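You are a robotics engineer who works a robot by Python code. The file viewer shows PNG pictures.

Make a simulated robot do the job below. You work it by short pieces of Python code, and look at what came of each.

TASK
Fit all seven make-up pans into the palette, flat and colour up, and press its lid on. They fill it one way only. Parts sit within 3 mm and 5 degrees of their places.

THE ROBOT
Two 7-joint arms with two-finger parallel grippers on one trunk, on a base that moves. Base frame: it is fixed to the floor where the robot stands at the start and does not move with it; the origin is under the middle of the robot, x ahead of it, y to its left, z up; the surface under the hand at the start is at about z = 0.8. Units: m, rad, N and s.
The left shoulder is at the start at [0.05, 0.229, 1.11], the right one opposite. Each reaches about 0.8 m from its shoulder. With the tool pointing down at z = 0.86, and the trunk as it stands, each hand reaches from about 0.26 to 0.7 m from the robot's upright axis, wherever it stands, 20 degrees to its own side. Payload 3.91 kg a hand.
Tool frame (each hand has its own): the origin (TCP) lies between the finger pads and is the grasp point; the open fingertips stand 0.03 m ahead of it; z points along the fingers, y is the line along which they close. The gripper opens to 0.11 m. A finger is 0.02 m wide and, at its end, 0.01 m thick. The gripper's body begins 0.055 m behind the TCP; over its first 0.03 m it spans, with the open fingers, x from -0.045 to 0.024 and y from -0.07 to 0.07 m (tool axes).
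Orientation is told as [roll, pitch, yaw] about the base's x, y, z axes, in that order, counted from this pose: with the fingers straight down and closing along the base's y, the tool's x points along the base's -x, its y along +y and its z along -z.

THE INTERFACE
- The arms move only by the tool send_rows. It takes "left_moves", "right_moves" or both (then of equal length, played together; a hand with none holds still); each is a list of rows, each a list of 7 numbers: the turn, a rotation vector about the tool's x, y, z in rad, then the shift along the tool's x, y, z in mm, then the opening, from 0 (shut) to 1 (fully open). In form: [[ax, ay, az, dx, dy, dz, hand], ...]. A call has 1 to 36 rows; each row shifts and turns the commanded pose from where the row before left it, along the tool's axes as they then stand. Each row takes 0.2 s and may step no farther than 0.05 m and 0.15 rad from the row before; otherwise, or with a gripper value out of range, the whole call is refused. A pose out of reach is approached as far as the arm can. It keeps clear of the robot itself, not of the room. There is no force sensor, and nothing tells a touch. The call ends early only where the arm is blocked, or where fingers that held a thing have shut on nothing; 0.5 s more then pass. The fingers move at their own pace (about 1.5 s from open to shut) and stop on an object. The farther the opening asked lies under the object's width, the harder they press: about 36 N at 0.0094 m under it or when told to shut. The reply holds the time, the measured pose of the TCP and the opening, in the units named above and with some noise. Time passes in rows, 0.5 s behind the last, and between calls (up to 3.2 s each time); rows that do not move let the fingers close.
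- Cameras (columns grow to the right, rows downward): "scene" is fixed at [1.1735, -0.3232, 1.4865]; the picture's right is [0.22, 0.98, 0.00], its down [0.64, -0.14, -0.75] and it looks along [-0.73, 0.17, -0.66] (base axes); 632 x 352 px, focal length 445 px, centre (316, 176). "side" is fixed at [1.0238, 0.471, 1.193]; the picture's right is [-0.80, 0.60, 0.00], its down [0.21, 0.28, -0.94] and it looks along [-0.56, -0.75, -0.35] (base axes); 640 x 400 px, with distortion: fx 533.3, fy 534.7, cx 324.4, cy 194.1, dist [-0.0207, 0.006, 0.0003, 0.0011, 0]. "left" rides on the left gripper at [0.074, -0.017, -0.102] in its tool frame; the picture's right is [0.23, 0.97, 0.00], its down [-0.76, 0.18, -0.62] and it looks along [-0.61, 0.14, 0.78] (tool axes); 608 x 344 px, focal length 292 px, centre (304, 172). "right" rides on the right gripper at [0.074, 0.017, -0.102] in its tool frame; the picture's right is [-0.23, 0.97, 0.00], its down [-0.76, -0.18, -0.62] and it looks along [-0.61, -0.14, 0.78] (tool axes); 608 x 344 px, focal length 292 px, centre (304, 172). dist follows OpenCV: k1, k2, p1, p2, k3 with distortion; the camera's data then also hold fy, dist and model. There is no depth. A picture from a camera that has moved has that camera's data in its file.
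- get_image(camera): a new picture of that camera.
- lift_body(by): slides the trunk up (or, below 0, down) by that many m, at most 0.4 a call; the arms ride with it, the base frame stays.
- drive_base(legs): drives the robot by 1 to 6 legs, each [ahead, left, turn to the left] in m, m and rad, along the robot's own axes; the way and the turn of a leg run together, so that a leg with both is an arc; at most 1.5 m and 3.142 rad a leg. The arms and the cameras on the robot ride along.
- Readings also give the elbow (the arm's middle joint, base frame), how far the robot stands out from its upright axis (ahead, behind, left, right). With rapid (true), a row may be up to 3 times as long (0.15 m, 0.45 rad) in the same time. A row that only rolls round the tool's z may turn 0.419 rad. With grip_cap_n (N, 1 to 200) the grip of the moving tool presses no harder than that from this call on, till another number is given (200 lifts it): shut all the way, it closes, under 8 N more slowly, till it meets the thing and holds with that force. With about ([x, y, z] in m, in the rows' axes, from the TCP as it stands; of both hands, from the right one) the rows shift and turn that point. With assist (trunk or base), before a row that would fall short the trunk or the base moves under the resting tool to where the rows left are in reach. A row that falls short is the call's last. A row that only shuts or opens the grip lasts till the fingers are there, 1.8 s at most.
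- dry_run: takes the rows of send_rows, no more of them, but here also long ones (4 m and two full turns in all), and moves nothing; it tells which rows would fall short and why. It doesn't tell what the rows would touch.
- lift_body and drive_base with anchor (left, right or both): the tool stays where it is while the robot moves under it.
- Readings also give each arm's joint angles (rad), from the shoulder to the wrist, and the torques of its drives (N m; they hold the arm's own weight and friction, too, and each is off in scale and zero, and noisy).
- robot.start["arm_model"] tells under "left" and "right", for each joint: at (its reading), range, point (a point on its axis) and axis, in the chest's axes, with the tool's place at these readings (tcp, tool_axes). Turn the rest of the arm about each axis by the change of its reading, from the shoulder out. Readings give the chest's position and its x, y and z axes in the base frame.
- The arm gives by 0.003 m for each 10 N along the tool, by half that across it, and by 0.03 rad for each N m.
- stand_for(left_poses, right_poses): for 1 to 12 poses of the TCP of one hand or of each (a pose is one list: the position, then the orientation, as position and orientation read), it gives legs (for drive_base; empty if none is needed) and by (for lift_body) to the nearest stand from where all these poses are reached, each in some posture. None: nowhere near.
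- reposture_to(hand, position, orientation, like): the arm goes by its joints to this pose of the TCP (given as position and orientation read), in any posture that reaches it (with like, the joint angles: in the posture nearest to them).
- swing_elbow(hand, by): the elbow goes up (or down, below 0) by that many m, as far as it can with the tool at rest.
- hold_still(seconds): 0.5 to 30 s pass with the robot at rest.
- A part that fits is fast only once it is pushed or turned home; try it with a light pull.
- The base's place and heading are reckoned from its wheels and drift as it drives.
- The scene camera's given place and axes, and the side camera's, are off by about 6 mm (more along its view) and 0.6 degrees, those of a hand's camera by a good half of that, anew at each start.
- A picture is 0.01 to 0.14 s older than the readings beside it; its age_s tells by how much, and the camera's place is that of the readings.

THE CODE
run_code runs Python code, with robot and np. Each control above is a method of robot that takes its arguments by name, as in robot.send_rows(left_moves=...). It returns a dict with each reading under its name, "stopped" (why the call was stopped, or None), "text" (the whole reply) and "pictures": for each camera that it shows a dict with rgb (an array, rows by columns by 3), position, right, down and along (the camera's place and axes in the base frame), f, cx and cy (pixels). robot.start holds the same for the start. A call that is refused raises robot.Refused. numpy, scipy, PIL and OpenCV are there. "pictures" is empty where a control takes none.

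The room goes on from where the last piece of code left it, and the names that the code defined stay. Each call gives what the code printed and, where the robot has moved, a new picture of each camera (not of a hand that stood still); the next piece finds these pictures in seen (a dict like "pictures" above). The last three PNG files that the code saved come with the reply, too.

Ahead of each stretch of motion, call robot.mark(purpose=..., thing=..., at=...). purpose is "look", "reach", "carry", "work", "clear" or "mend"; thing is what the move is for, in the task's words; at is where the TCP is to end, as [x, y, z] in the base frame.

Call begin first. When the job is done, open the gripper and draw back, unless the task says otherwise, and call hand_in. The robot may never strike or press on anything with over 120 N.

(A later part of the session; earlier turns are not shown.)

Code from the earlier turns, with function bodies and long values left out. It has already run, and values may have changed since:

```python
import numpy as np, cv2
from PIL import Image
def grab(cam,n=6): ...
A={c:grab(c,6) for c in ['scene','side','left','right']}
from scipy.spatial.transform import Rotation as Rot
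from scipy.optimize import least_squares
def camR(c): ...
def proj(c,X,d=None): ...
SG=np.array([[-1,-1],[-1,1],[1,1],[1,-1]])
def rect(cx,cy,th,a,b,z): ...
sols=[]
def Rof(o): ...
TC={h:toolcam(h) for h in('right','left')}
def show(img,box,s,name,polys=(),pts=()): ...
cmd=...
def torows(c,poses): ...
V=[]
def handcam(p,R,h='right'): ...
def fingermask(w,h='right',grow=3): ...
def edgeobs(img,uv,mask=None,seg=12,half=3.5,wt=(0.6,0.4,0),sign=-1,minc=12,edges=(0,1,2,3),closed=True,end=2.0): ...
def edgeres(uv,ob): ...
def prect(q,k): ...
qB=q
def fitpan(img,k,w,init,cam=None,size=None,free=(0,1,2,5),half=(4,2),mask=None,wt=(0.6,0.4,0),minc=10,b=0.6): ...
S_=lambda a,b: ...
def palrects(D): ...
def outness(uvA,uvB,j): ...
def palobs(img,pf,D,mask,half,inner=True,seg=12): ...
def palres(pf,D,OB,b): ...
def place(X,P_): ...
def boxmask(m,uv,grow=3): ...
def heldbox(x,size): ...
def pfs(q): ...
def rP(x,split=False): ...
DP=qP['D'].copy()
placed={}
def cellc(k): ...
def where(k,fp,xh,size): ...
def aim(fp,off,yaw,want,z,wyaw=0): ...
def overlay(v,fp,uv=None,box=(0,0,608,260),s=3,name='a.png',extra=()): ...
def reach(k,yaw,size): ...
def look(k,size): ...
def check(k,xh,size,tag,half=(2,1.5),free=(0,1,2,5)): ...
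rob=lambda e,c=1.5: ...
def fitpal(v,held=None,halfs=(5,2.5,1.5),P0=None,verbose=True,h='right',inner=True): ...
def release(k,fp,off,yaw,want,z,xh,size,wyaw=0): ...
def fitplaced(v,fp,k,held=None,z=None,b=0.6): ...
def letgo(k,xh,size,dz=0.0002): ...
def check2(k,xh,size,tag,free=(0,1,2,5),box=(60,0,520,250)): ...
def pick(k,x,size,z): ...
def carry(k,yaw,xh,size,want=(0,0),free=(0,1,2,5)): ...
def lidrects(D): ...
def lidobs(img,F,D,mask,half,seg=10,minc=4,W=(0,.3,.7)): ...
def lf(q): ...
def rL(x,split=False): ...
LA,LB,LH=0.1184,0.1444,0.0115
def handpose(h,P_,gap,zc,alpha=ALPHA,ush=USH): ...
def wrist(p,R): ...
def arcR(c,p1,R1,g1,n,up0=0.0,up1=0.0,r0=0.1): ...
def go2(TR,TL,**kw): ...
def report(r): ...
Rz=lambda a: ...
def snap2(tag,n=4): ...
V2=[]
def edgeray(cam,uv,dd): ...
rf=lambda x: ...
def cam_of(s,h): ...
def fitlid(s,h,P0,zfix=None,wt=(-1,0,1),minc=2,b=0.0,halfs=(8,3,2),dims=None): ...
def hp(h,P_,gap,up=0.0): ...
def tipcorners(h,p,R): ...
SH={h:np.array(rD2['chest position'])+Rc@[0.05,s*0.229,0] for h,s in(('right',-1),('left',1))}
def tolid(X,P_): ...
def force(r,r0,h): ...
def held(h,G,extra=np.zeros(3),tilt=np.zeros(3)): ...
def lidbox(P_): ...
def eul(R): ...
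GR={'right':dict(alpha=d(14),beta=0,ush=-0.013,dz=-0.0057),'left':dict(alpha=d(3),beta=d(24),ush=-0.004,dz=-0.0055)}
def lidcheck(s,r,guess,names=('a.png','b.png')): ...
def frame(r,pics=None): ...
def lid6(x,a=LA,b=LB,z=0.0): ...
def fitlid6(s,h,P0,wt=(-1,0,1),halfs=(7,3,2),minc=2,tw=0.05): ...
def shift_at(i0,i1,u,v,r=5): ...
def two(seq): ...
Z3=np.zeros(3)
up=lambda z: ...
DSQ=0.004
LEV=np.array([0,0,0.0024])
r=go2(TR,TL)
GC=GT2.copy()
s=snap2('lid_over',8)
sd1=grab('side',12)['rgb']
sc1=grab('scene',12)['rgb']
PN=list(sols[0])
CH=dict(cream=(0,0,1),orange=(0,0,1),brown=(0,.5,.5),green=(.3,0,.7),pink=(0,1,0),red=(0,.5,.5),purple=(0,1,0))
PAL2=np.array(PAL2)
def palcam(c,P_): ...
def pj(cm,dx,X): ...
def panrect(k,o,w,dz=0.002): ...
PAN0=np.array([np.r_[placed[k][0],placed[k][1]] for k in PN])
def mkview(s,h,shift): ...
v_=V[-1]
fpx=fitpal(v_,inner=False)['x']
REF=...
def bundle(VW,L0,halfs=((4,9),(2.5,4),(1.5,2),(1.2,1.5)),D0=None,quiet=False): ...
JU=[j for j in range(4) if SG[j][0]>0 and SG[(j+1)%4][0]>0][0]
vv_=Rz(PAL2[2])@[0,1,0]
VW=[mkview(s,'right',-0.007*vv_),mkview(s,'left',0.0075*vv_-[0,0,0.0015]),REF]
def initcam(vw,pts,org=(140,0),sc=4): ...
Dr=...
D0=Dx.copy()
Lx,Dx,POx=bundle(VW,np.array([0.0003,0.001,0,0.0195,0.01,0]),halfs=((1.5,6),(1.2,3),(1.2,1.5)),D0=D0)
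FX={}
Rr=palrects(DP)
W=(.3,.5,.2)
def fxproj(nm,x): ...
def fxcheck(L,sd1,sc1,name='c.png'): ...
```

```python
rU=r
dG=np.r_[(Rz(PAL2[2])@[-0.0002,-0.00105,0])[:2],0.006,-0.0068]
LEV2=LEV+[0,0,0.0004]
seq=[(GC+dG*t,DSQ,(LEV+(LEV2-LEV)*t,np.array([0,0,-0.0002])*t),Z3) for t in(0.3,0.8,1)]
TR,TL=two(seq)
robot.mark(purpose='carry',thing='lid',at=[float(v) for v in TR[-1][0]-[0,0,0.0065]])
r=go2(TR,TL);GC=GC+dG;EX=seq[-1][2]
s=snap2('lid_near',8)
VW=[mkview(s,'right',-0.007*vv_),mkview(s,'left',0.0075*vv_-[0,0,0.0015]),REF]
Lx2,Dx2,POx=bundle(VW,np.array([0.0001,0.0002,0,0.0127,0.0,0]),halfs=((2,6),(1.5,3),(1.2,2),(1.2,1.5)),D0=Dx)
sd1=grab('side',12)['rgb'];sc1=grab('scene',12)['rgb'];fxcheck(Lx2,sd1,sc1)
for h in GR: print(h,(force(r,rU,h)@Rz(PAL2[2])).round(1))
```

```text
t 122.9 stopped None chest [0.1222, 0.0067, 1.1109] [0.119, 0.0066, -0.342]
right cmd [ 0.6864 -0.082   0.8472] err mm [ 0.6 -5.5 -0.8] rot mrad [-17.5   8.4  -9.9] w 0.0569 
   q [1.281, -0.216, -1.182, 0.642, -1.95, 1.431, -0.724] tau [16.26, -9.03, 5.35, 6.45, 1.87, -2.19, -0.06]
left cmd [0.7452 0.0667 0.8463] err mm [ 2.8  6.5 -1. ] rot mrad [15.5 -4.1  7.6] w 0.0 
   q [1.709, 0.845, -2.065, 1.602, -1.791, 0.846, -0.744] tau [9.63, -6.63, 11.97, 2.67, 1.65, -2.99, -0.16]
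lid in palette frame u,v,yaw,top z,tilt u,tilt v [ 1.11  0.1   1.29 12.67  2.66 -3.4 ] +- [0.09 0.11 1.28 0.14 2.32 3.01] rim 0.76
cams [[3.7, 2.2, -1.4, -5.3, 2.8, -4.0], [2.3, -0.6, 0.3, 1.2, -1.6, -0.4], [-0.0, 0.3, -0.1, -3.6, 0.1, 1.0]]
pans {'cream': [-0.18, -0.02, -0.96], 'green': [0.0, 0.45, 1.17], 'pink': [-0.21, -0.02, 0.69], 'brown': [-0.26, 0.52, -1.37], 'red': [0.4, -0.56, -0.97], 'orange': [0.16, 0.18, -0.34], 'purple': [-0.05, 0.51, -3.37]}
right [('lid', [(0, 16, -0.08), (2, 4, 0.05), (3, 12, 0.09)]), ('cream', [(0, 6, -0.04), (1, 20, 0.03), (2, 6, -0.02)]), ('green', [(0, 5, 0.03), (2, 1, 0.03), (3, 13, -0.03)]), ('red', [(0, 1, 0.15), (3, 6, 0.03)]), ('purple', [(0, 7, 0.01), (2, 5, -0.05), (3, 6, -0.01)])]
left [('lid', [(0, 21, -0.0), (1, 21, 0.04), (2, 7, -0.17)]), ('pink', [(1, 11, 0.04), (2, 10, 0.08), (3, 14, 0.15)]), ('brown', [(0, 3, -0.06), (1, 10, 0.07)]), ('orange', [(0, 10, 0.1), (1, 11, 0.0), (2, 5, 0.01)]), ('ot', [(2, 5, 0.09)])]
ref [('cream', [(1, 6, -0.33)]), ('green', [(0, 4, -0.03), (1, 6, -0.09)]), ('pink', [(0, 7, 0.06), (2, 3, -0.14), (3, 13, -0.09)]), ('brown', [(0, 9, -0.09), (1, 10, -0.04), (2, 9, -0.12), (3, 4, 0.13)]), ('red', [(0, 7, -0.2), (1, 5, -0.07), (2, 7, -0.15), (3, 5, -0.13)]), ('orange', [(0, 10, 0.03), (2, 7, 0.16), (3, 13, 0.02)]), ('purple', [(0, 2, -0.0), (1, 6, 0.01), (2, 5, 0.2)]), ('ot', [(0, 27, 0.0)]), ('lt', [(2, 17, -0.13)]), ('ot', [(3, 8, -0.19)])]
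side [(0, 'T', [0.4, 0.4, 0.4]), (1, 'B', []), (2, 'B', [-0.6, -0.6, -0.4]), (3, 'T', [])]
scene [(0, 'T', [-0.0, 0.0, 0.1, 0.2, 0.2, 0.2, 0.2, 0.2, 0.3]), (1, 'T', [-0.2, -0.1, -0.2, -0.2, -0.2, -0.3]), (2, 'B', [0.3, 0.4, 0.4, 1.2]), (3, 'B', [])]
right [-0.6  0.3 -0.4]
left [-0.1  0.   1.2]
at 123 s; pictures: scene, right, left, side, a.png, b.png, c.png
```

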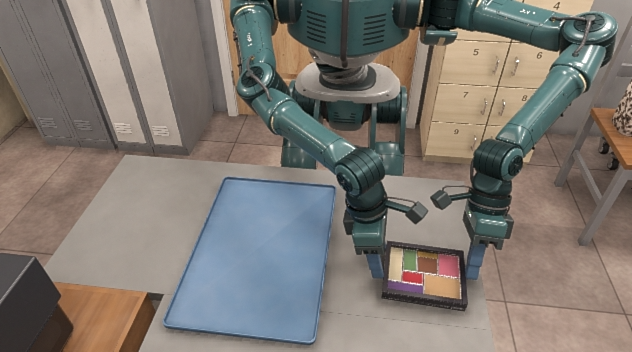

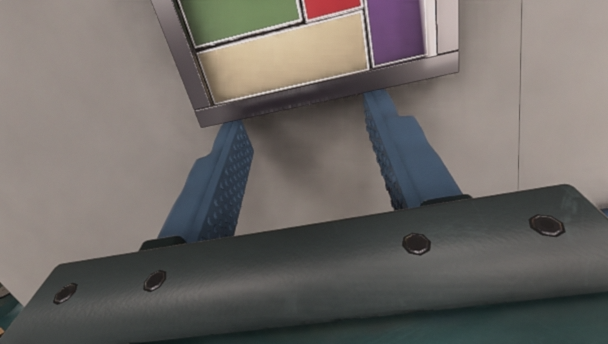

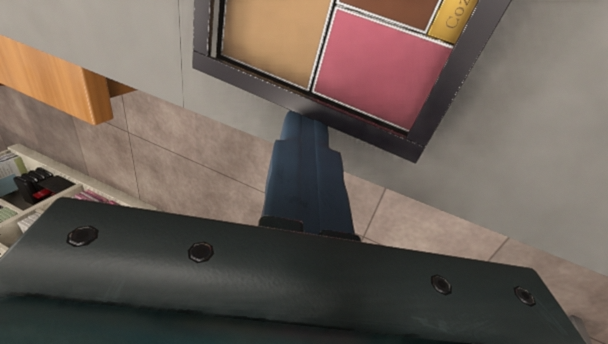

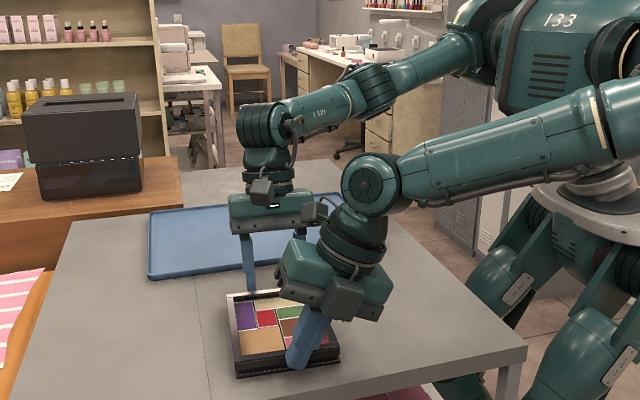

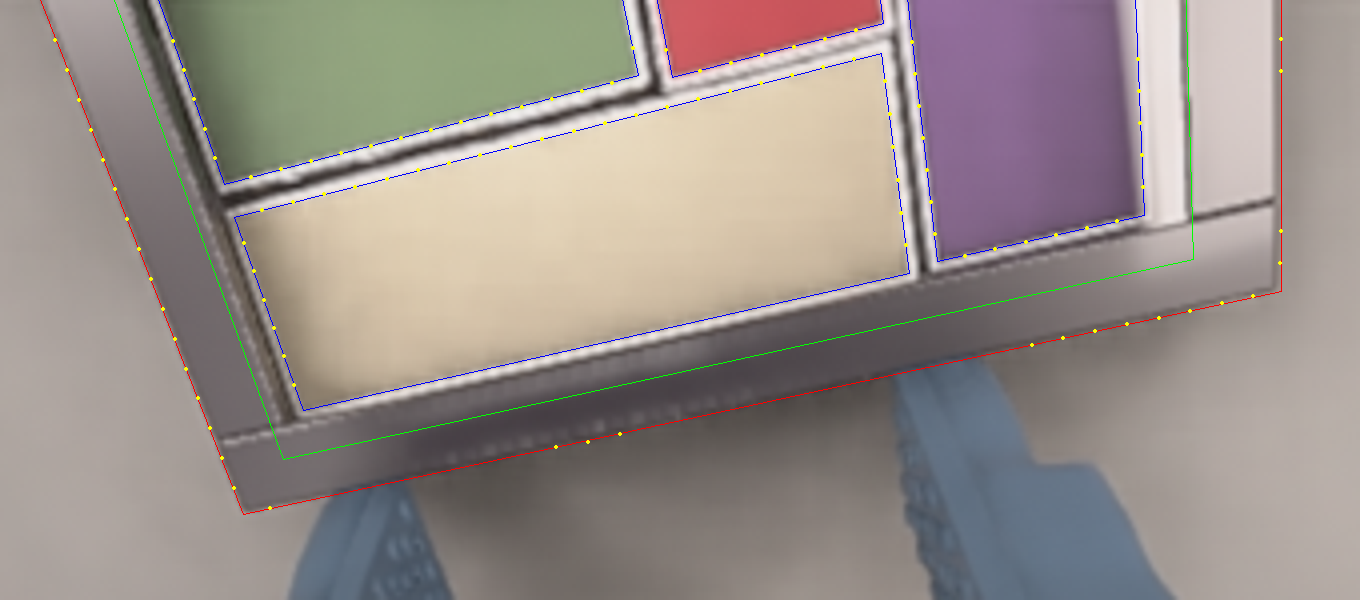

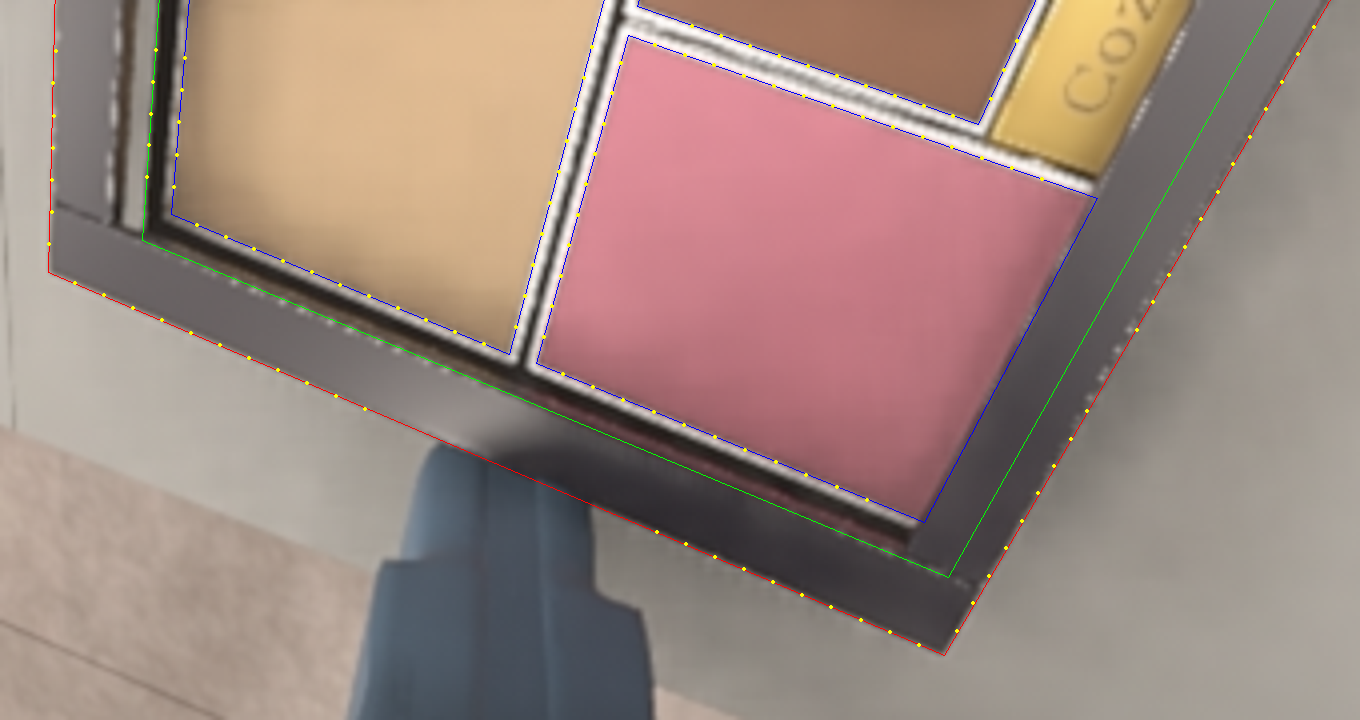

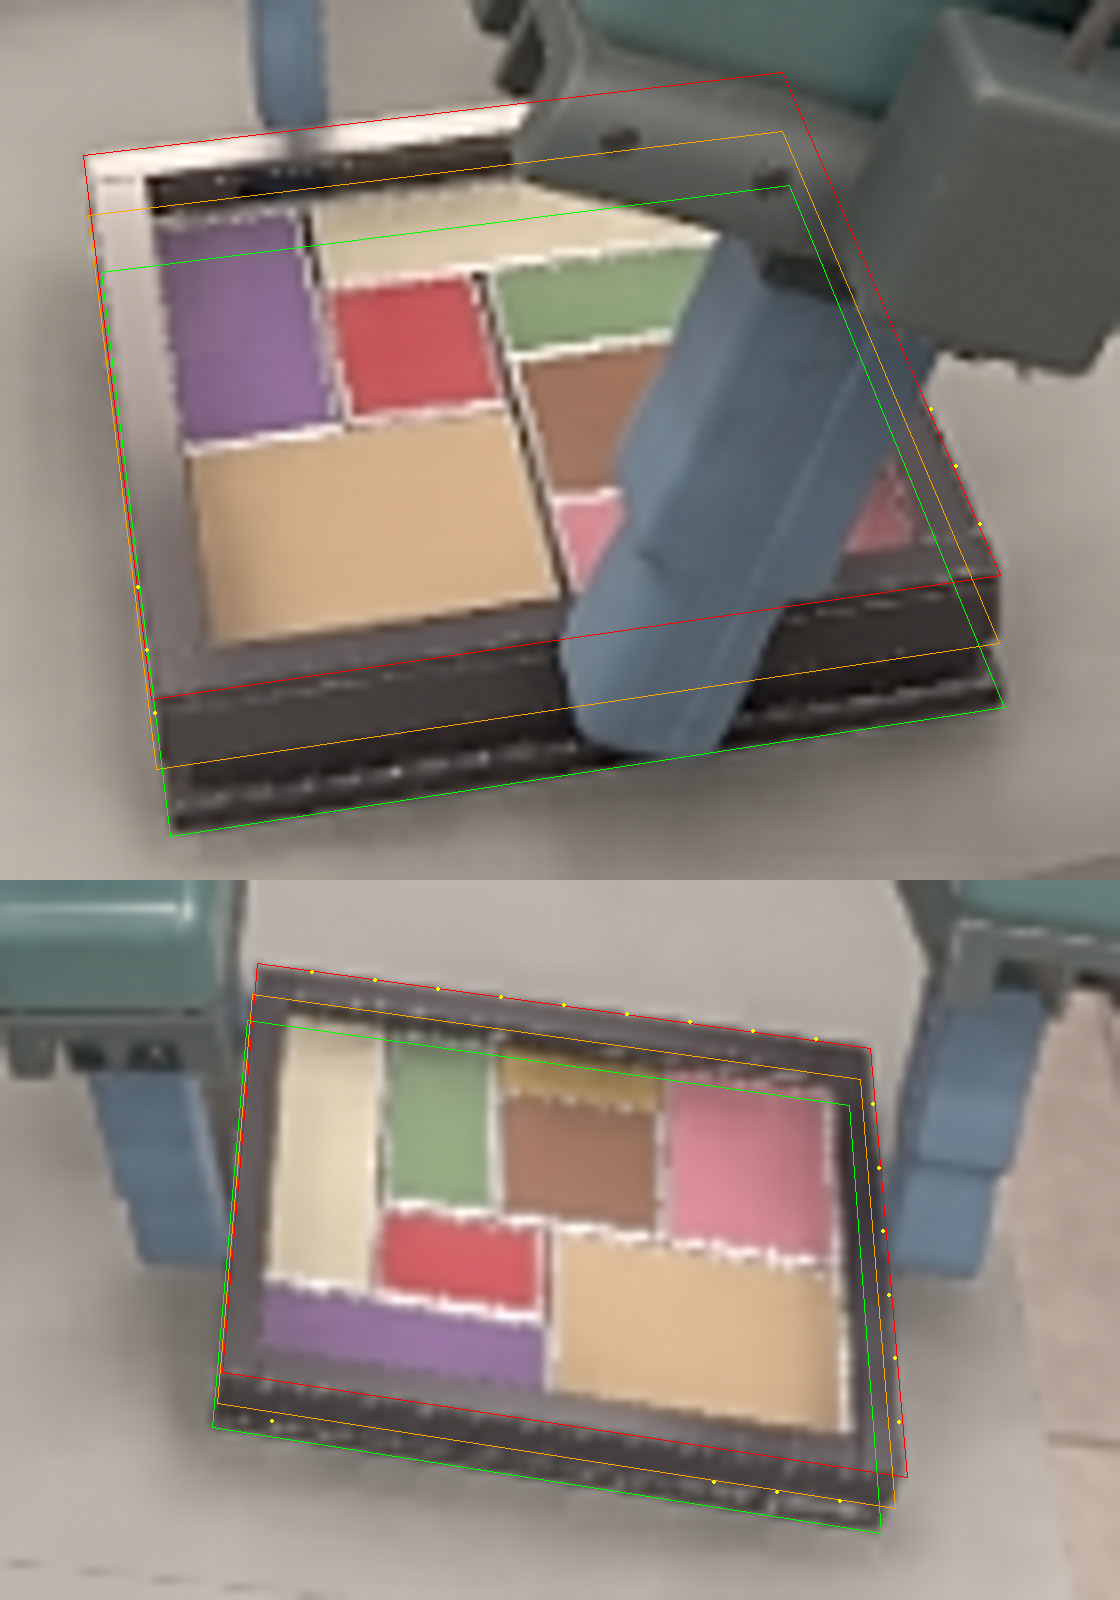

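```python
rU2=r
du=np.r_[(Rz(PAL2[2])@[-0.00095,0.0,0])[:2],-0.001,0]
seq=[(GC+du*a+up(z),DSQ,EX,Z3) for a,z in((1,-0.0002),(1,-0.0015),(1,-0.004),(1,-0.006))]
TR,TL=two(seq)
robot.mark(purpose='carry',thing='lid',at=[float(v) for v in TR[-1][0]])
r=go2(TR,TL);GC=seq[-1][0]
s=snap2('lid_in',8)
VW=[mkview(s,'right',-0.007*vv_),mkview(s,'left',0.0075*vv_-[0,0,0.0015]),REF]
Lx3,Dx3,POx=bundle(VW,np.array([0.0001,0.0001,0,0.0067,0.0,0]),halfs=((2,8),(1.5,3),(1.2,2),(1.2,1.5)),D0=Dx2)
sd1=grab('side',12)['rgb'];sc1=grab('scene',12)['rgb'];fxcheck(Lx3,sd1,sc1)
for h in GR: print(h,(force(r,rU2,h)@Rz(PAL2[2])).round(1))
```

```text
t 124.1 stopped None chest [0.122, 0.0067, 1.1109] [0.119, 0.0066, -0.342]
right cmd [ 0.6855 -0.0816  0.8412] err mm [-0.4 -6.1 -0.6] rot mrad [-15.6   7.6  -6.9] w 0.0569 
   q [1.271, -0.215, -1.187, 0.646, -1.951, 1.422, -0.724] tau [16.27, -9.05, 5.3, 5.96, 1.81, -2.04, -0.05]
left cmd [0.7444 0.0671 0.8403] err mm [ 2.6  5.5 -1.7] rot mrad [15.5 -4.1  8.6] w 0.0 
   q [1.696, 0.845, -2.068, 1.6, -1.803, 0.836, -0.735] tau [8.85, -7.05, 11.5, 2.96, 1.77, -2.95, -0.25]
lid in palette frame u,v,yaw,top z,tilt u,tilt v [ 0.04  0.24  2.74  7.    0.97 -2.06] +- [0.1  0.11 1.52 0.38 4.82 3.71] rim 0.76
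cams [[3.3, 2.3, -2.0, -3.7, 3.7, -4.3], [2.0, -0.5, 0.3, 2.0, -1.3, -0.6], [-0.0, 0.3, -0.1, -3.6, 0.8, 0.9]]
pans {'cream': [-0.28, 0.0, -0.48], 'green': [0.03, 0.44, 1.51], 'pink': [-0.18, -0.03, 0.87], 'brown': [-0.24, 0.51, -1.58], 'red': [0.42, -0.56, -0.87], 'orange': [0.19, 0.19, -0.44], 'purple': [-0.1, 0.51, -5.78]}
right [('lid', [(0, 16, -0.07), (2, 8, 0.11), (3, 11, 0.13)]), ('cream', [(1, 21, 0.04), (2, 7, -0.01)]), ('green', [(2, 1, 0.03), (3, 13, -0.02)]), ('red', [(0, 1, 0.16), (3, 6, 0.04)]), ('purple', [(0, 7, 0.05)])]
left [('lid', [(0, 20, 0.07), (1, 21, 0.04), (2, 7, -0.25)]), ('pink', [(2, 10, 0.1), (3, 15, 0.12)]), ('brown', [(0, 3, -0.03), (1, 10, 0.09)]), ('orange', [(0, 10, 0.08), (2, 6, 0.03)])]
ref [('cream', [(1, 6, -0.38)]), ('green', [(0, 4, -0.01), (1, 6, -0.09)]), ('pink', [(0, 7, 0.09), (2, 3, -0.16), (3, 13, -0.12)]), ('brown', [(0, 9, -0.1), (1, 10, -0.06), (2, 9, -0.11), (3, 4, 0.14)]), ('red', [(0, 7, -0.22), (1, 5, -0.08), (2, 7, -0.16), (3, 5, -0.15)]), ('orange', [(0, 10, 0.02), (2, 7, 0.11), (3, 13, 0.03)]), ('purple', [(0, 2, -0.04), (1, 6, 0.01), (2, 5, 0.23)]), ('ot', [(0, 27, -0.01)]), ('lt', [(2, 17, -0.12)]), ('ot', [(3, 8, -0.2)])]
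side [(0, 'T', [0.6, 0.5, 0.5]), (1, 'B', [-0.2, -0.2, -0.2, -0.5, -0.4]), (2, 'B', [-0.3, -0.1, -0.2]), (3, 'T', [])]
scene [(0, 'T', [0.2, 0.2, 0.3, 0.3, 0.3, 0.2, 0.3, 0.2, 0.2]), (1, 'T', [-0.0, -0.3, 0.0, 0.2, -0.2, -0.1]), (2, 'B', [-0.6, -0.4]), (3, 'B', [])]
right [-0.2 -0.7 -0.2]
left [-0.1 -0.5 -1.5]
at 124 s; pictures: scene, right, left, side, a.png, b.png, c.png
```

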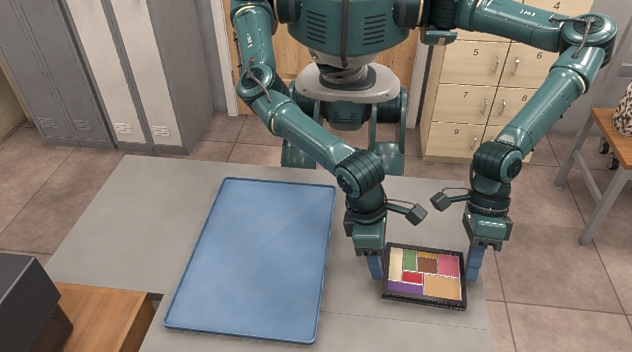

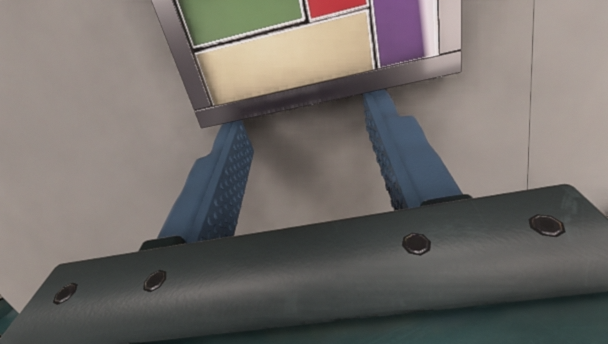

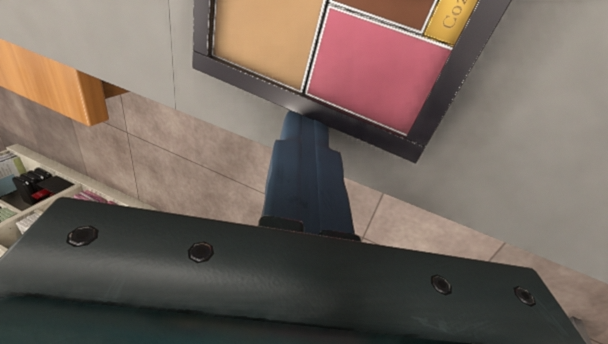

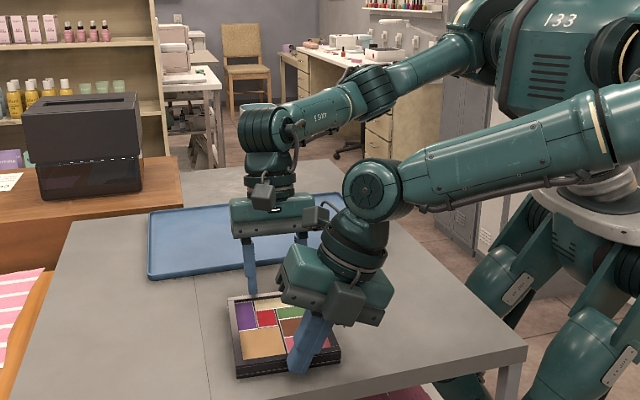

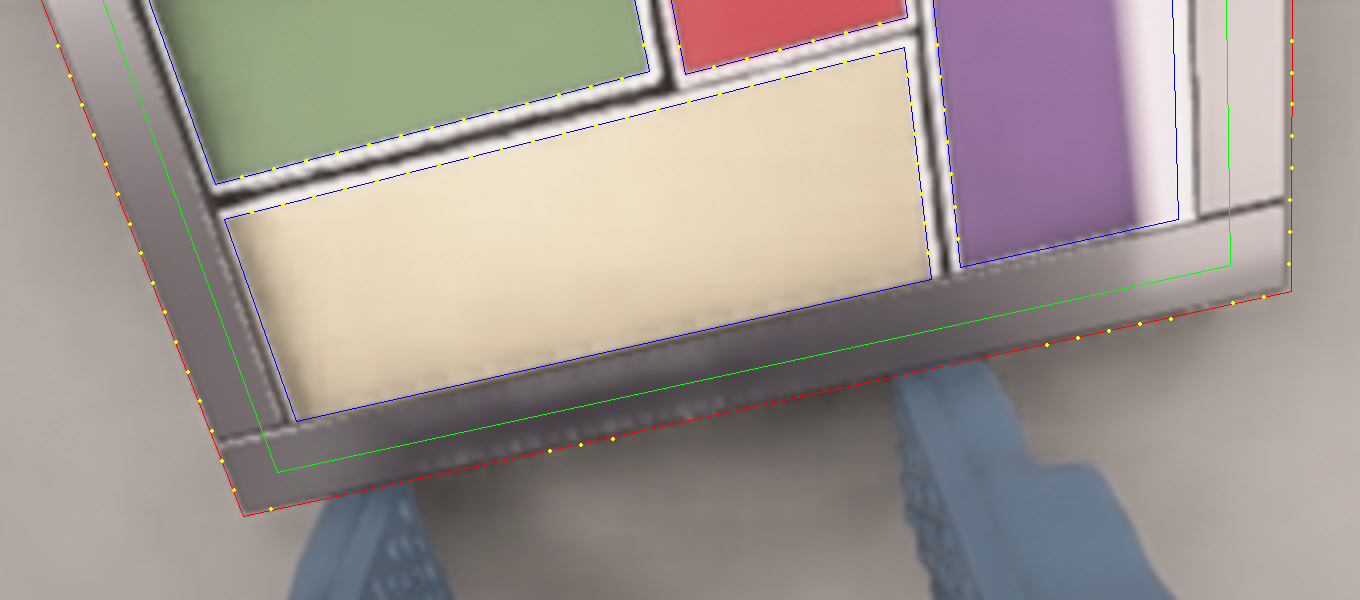

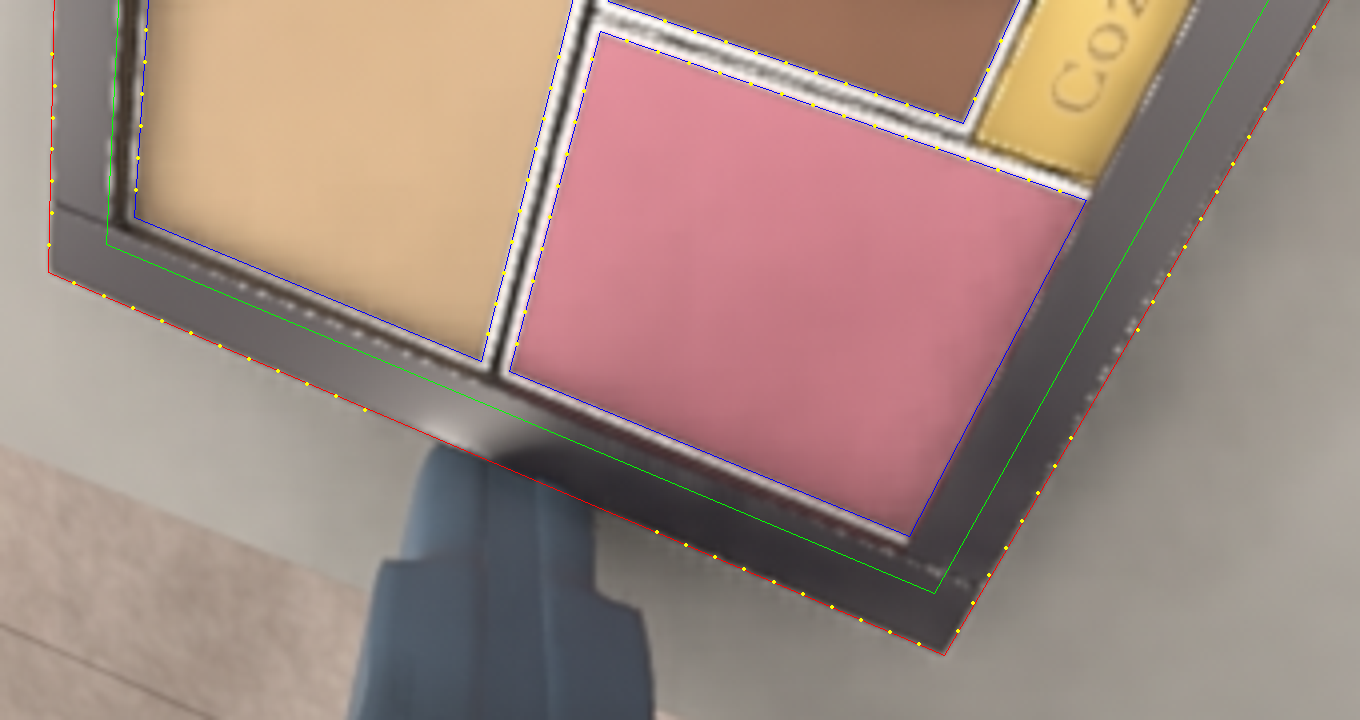

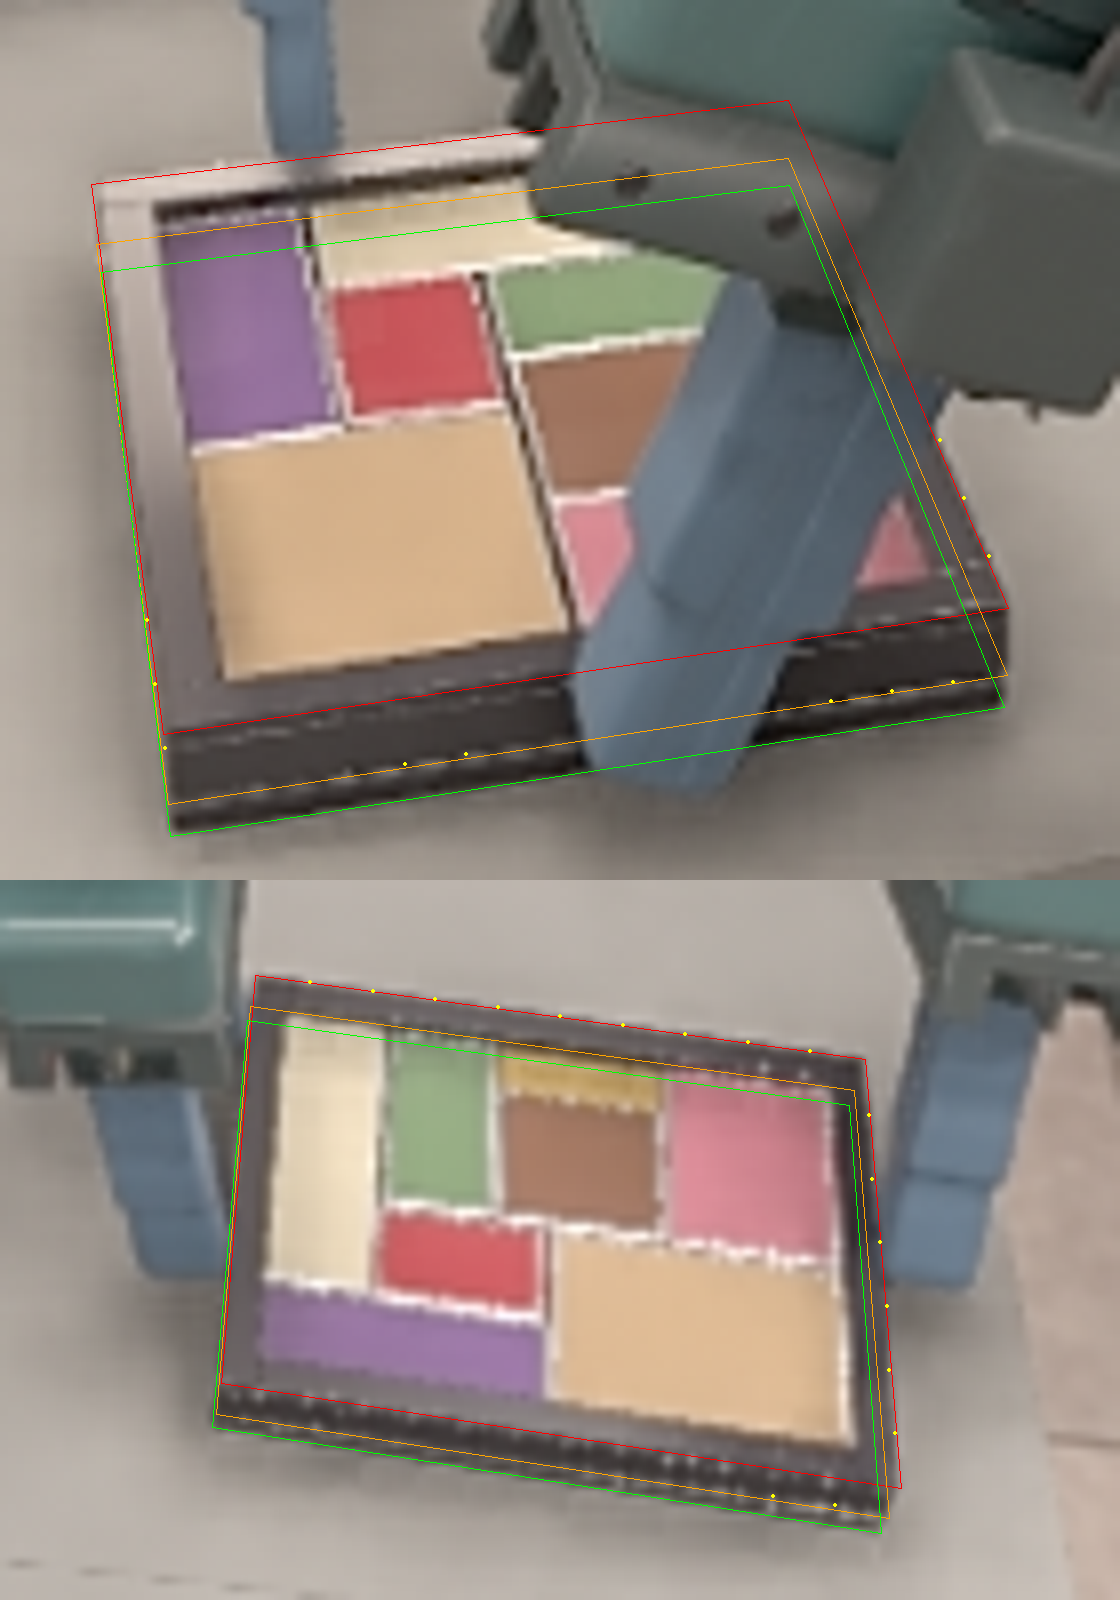

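```python
def tips_pal(vw,dx,s,h):
    Rd=Rot.from_rotvec(dx[3:6]).as_matrix();p,R,c=vw['cm'];Rt=(R@Rd.T).T@camR(TC[h]);pt=Rd@p+dx[:3]-Rt@TC[h]['position']
    return tipcorners(h,pt,Rt)
for i,h in enumerate(GR):
    print(h,(tips_pal(VW[i],Dx3[i],s,h)*1000).round(1).tolist(),'\n   cmd',(tolid(tipcorners(h,cmd[h]['p'],cmd[h]['R']),PAL2)*1000).round(1).tolist())
BASE={h:(cmd[h]['p'].copy(),cmd[h]['R'].copy(),cmd[h]['g']) for h in GR};MP=Rz(PAL2[2]);sIN=s;sdIN,scIN=sd1,sc1
def rel(rows):
    """rows: (right u,inward,z, left u,inward,z) in mm from the pinch pose"""
    TR=[(BASE['right'][0]+MP@[a[0],a[1],a[2]]/1000,BASE['right'][1],BASE['right'][2]) for a in rows]
    TL=[(BASE['left'][0]+MP@[a[3],-a[4],a[5]]/1000,BASE['left'][1],BASE['left'][2]) for a in rows]
    return TR,TL
rows=[(0,-2.5,-0.7, 0,-2.7,-0.7),(0,-7,-0.7, 0,-7.5,-0.7),(0.5,-10,1.5, 1,-10.5,2),(1.5,-10.5,6.5, 4,-11,9),(3,-7,10, 9,-7.5,14),(4,-0.5,10.5, 13,-1,14.5),(4.5,3.5,9, 15,3,13)]
TR,TL=rel(rows+[(4.5,3.5,-5,15,3,-1)])
print(robot.dry_run(right_moves=torows(cmd['right'],TR),left_moves=torows(cmd['left'],TL))['text'])
for a,b in zip(TR,TL):
    ca=a[0]+a[1]@TC['right']['position'];cb=b[0]+b[1]@TC['left']['position'];print((((cb-ca)@MP)*1000).round(0),round(np.linalg.norm(cb-ca)*1000),round(float(np.linalg.norm(wrist(*a[:2])-SH['right'])),3))
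im=Image.new('RGB',(1200,1500));im.paste(show(255*(sc1/255)**0.7,(340,150,540,280),6,None),(0,0));im.paste(show(255*(sd1/255)**0.7,(215,180,415,300),6,None),(0,780));im.save('c.png')
```

```text
right [[27.2, -71.3, 1.2], [-48.8, -71.7, 1.5], [27.3, -90.8, -3.3], [-48.7, -91.2, -2.9]] 
   cmd [[24.2, -65.8, 3.3], [-51.8, -67.0, 3.3], [24.5, -85.2, -1.5], [-51.5, -86.4, -1.5]]
left [[-13.3, 72.2, -3.0], [5.0, 72.6, 5.1], [-13.3, 92.2, -3.6], [4.9, 92.6, 4.5]] 
   cmd [[-15.3, 64.7, -1.8], [3.0, 65.0, 6.4], [-15.2, 84.6, -2.7], [3.1, 85.0, 5.4]]
every row is in reach
[-45.  54. -11.] 71 0.589
[-45.  64. -11.] 79 0.587
[-45.  70. -10.] 83 0.585
[-43.  71.  -8.] 83 0.585
[-39.  64.  -7.] 75 0.588
[-36.  51.  -7.] 62 0.592
[-35.  43.  -7.] 55 0.595
[-35.  43.  -7.] 55 0.597
at 124 s; pictures: scene, side, c.png
```

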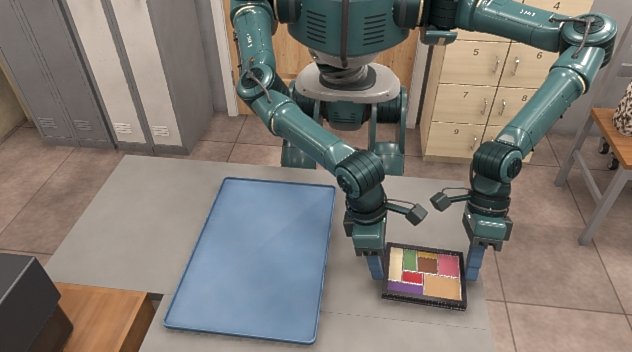

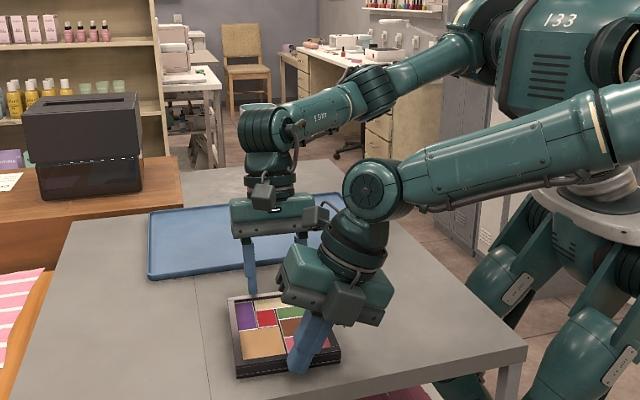

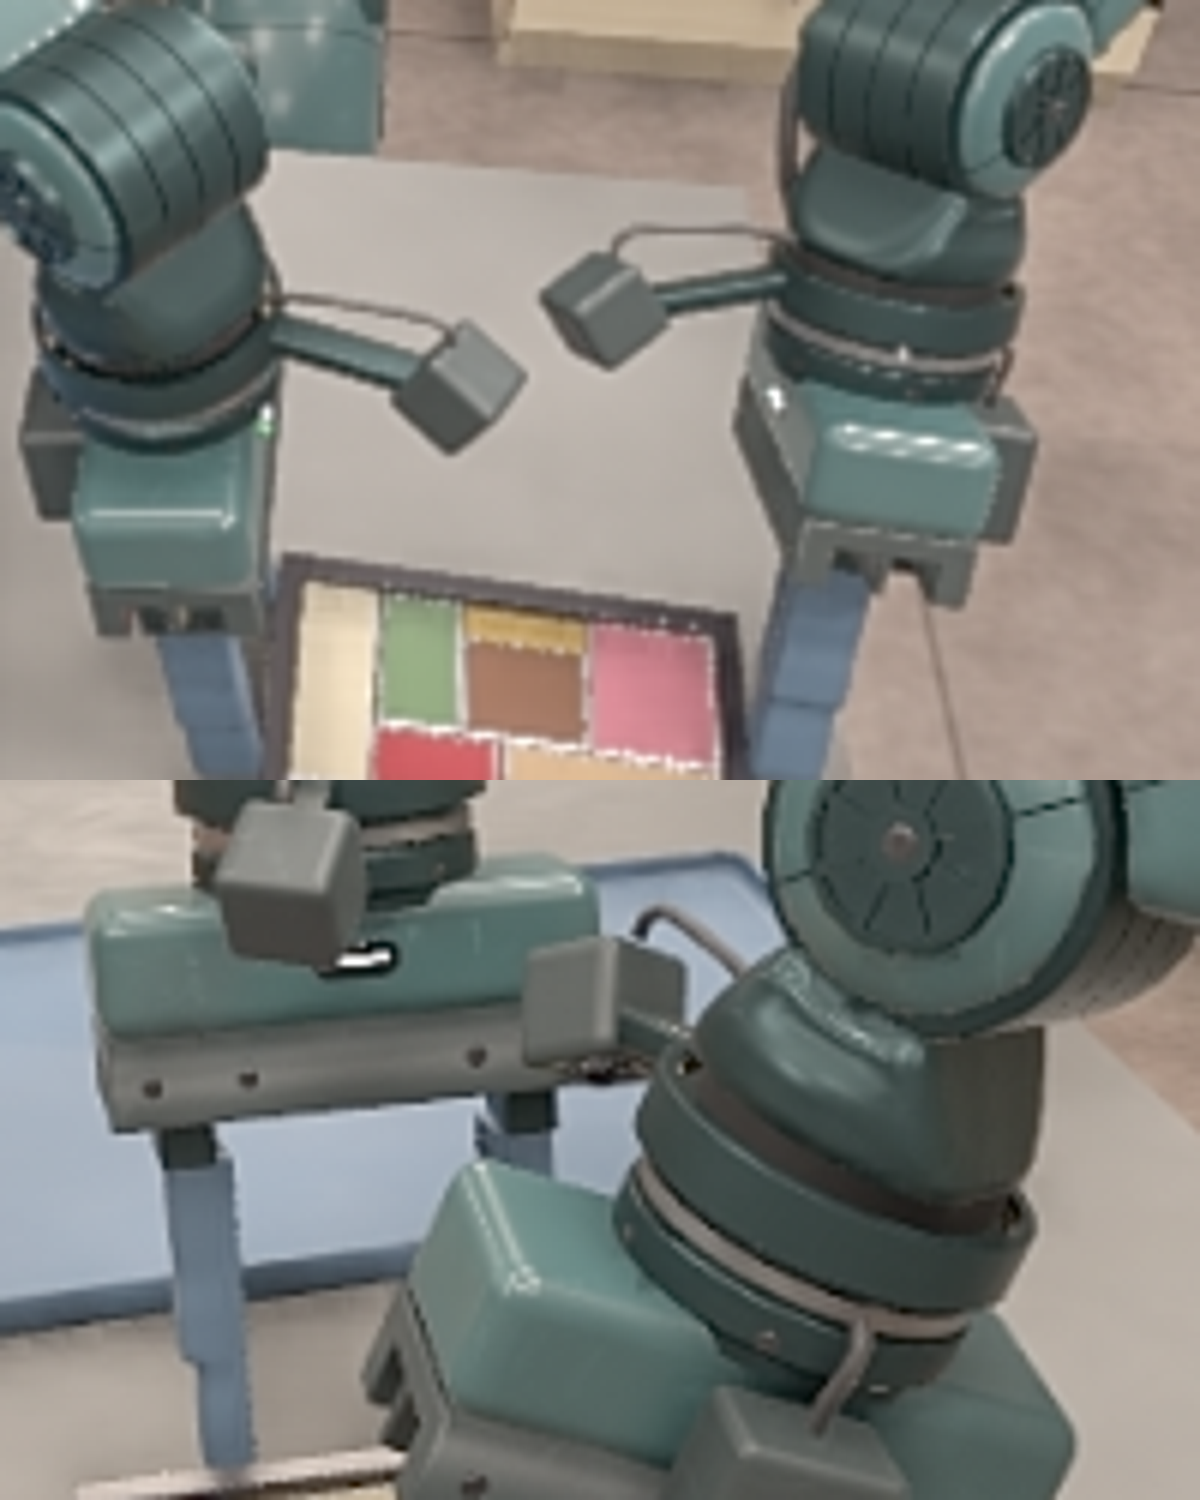

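```python
rows=[(0,-2.3,-0.6, 0,-2.8,-0.6),(0,-6.5,-0.6, 0,-7.7,-0.6),(0.5,-9.5,2, 1,-10.7,2.5),(1.5,-10,7.5, 3,-11,9.5),(3,-6.5,11.5, 6,-7.5,14),(4,-0.5,12, 9,-2,14.5),(4.5,3.5,10, 10.5,1.5,12.5)]
TR,TL=rel(rows)
robot.mark(purpose='reach',thing='lid',at=[float(v) for v in TR[-1][0]])
r=go2(TR,TL);rH=r
s=snap2('lid_free',8)
VW=[mkview(s,'right',-0.0005*vv_+[0,0,0.001]),mkview(s,'left',0.0005*vv_-[0,0,0.0015]),REF]
Lx4,Dx4,POx=bundle(VW,np.array([0.0001,0.0001,0,0.0063,0.0,0]),halfs=((3,8),(2,4),(1.2,2),(1.2,1.5)),D0=Dx3)
sd1=grab('side',16)['rgb'];sc1=grab('scene',16)['rgb'];fxcheck(Lx4,sd1,sc1);sdFREE,scFREE=sd1,sc1;sFREE=s
```

```text
t 125.9 stopped None chest [0.1221, 0.0067, 1.1109] [0.119, 0.0066, -0.342]
right cmd [ 0.691  -0.0802  0.8512] err mm [ 0.5 -0.4 -0.1] rot mrad [4.1 0.4 0.4] w 0.0569 
   q [1.297, -0.244, -1.175, 0.595, -1.932, 1.415, -0.75] tau [16.23, -2.08, 3.45, 2.91, 0.07, -0.17, 0.05]
left cmd [0.7534 0.0615 0.8528] err mm [ 0.2 -0.4  0.8] rot mrad [-1.2 -2.3 -1.2] w 0.0 
   q [1.705, 0.826, -2.039, 1.571, -1.752, 0.85, -0.778] tau [9.49, -1.42, 8.42, -0.38, -0.28, -0.76, -0.16]
lid in palette frame u,v,yaw,top z,tilt u,tilt v [ 0.59  0.51 11.04  7.89 -8.26  4.88] +- [0.11 0.12 1.64 0.33 4.48 4.06] rim 0.76
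cams [[2.4, 1.1, 0.2, -2.9, 9.8, 0.2], [1.4, 0.8, 0.8, 0.8, -5.5, 0.5], [0.0, 0.3, -0.1, -3.8, 2.1, 1.3]]
pans {'cream': [-0.3, -0.17, 3.67], 'green': [0.05, 0.43, 2.53], 'pink': [-0.2, -0.05, 2.45], 'brown': [-0.15, 0.48, -0.89], 'red': [0.46, -0.49, 0.05], 'orange': [0.2, 0.22, 0.05], 'purple': [-0.4, 0.54, -17.99]}
right [('lid', [(0, 16, -0.2), (2, 2, 0.66), (3, 12, 0.24)]), ('cream', [(1, 18, -0.0)]), ('green', [(1, 5, 0.35), (3, 12, 0.1)]), ('red', [(3, 6, -0.1)]), ('purple', [(0, 10, 0.27)])]
left [('lid', [(0, 23, 0.1), (1, 18, 0.06), (2, 10, -0.29)]), ('pink', [(2, 9, 0.03), (3, 14, 0.16)]), ('brown', [(0, 6, -0.34), (1, 10, 0.1), (2, 2, 0.19)]), ('orange', [(0, 13, 0.09), (1, 2, 0.06), (2, 4, 0.21)])]
ref [('cream', [(1, 6, -0.23)]), ('green', [(0, 4, -0.02), (1, 6, -0.1)]), ('pink', [(0, 7, 0.01), (2, 3, -0.07), (3, 13, -0.1)]), ('brown', [(0, 9, 0.04), (1, 10, -0.02), (2, 9, -0.23), (3, 4, 0.1)]), ('red', [(0, 7, -0.25), (1, 5, -0.2), (2, 8, -0.18), (3, 5, -0.09)]), ('orange', [(0, 10, -0.01), (2, 7, 0.06), (3, 13, 0.03)]), ('purple', [(0, 5, -0.4), (1, 6, 0.03), (2, 5, 0.37)]), ('ot', [(0, 27, -0.02)]), ('lt', [(2, 17, -0.13)]), ('ot', [(3, 8, -0.24)])]
side [(0, 'T', [0.5, 0.6, 0.4, 0.3, 0.3]), (1, 'B', [0.4, 0.3, 0.2, -0.1, -0.1, 0.0, -0.1, -0.4, -0.5, -0.4, -0.4, -0.6]), (2, 'B', [-0.2, -0.4, -0.3]), (3, 'T', [-1.0])]
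scene [(0, 'T', [-0.0, 0.1, 0.1, 0.1, 0.0, 0.0, -0.0, 0.0, 0.0]), (1, 'T', [0.1, -0.2, -0.2, -0.3]), (2, 'B', [-0.4, -0.2]), (3, 'B', [1.0, 0.6])]
at 126 s; pictures: scene, right, left, side, a.png, b.png, c.png
```

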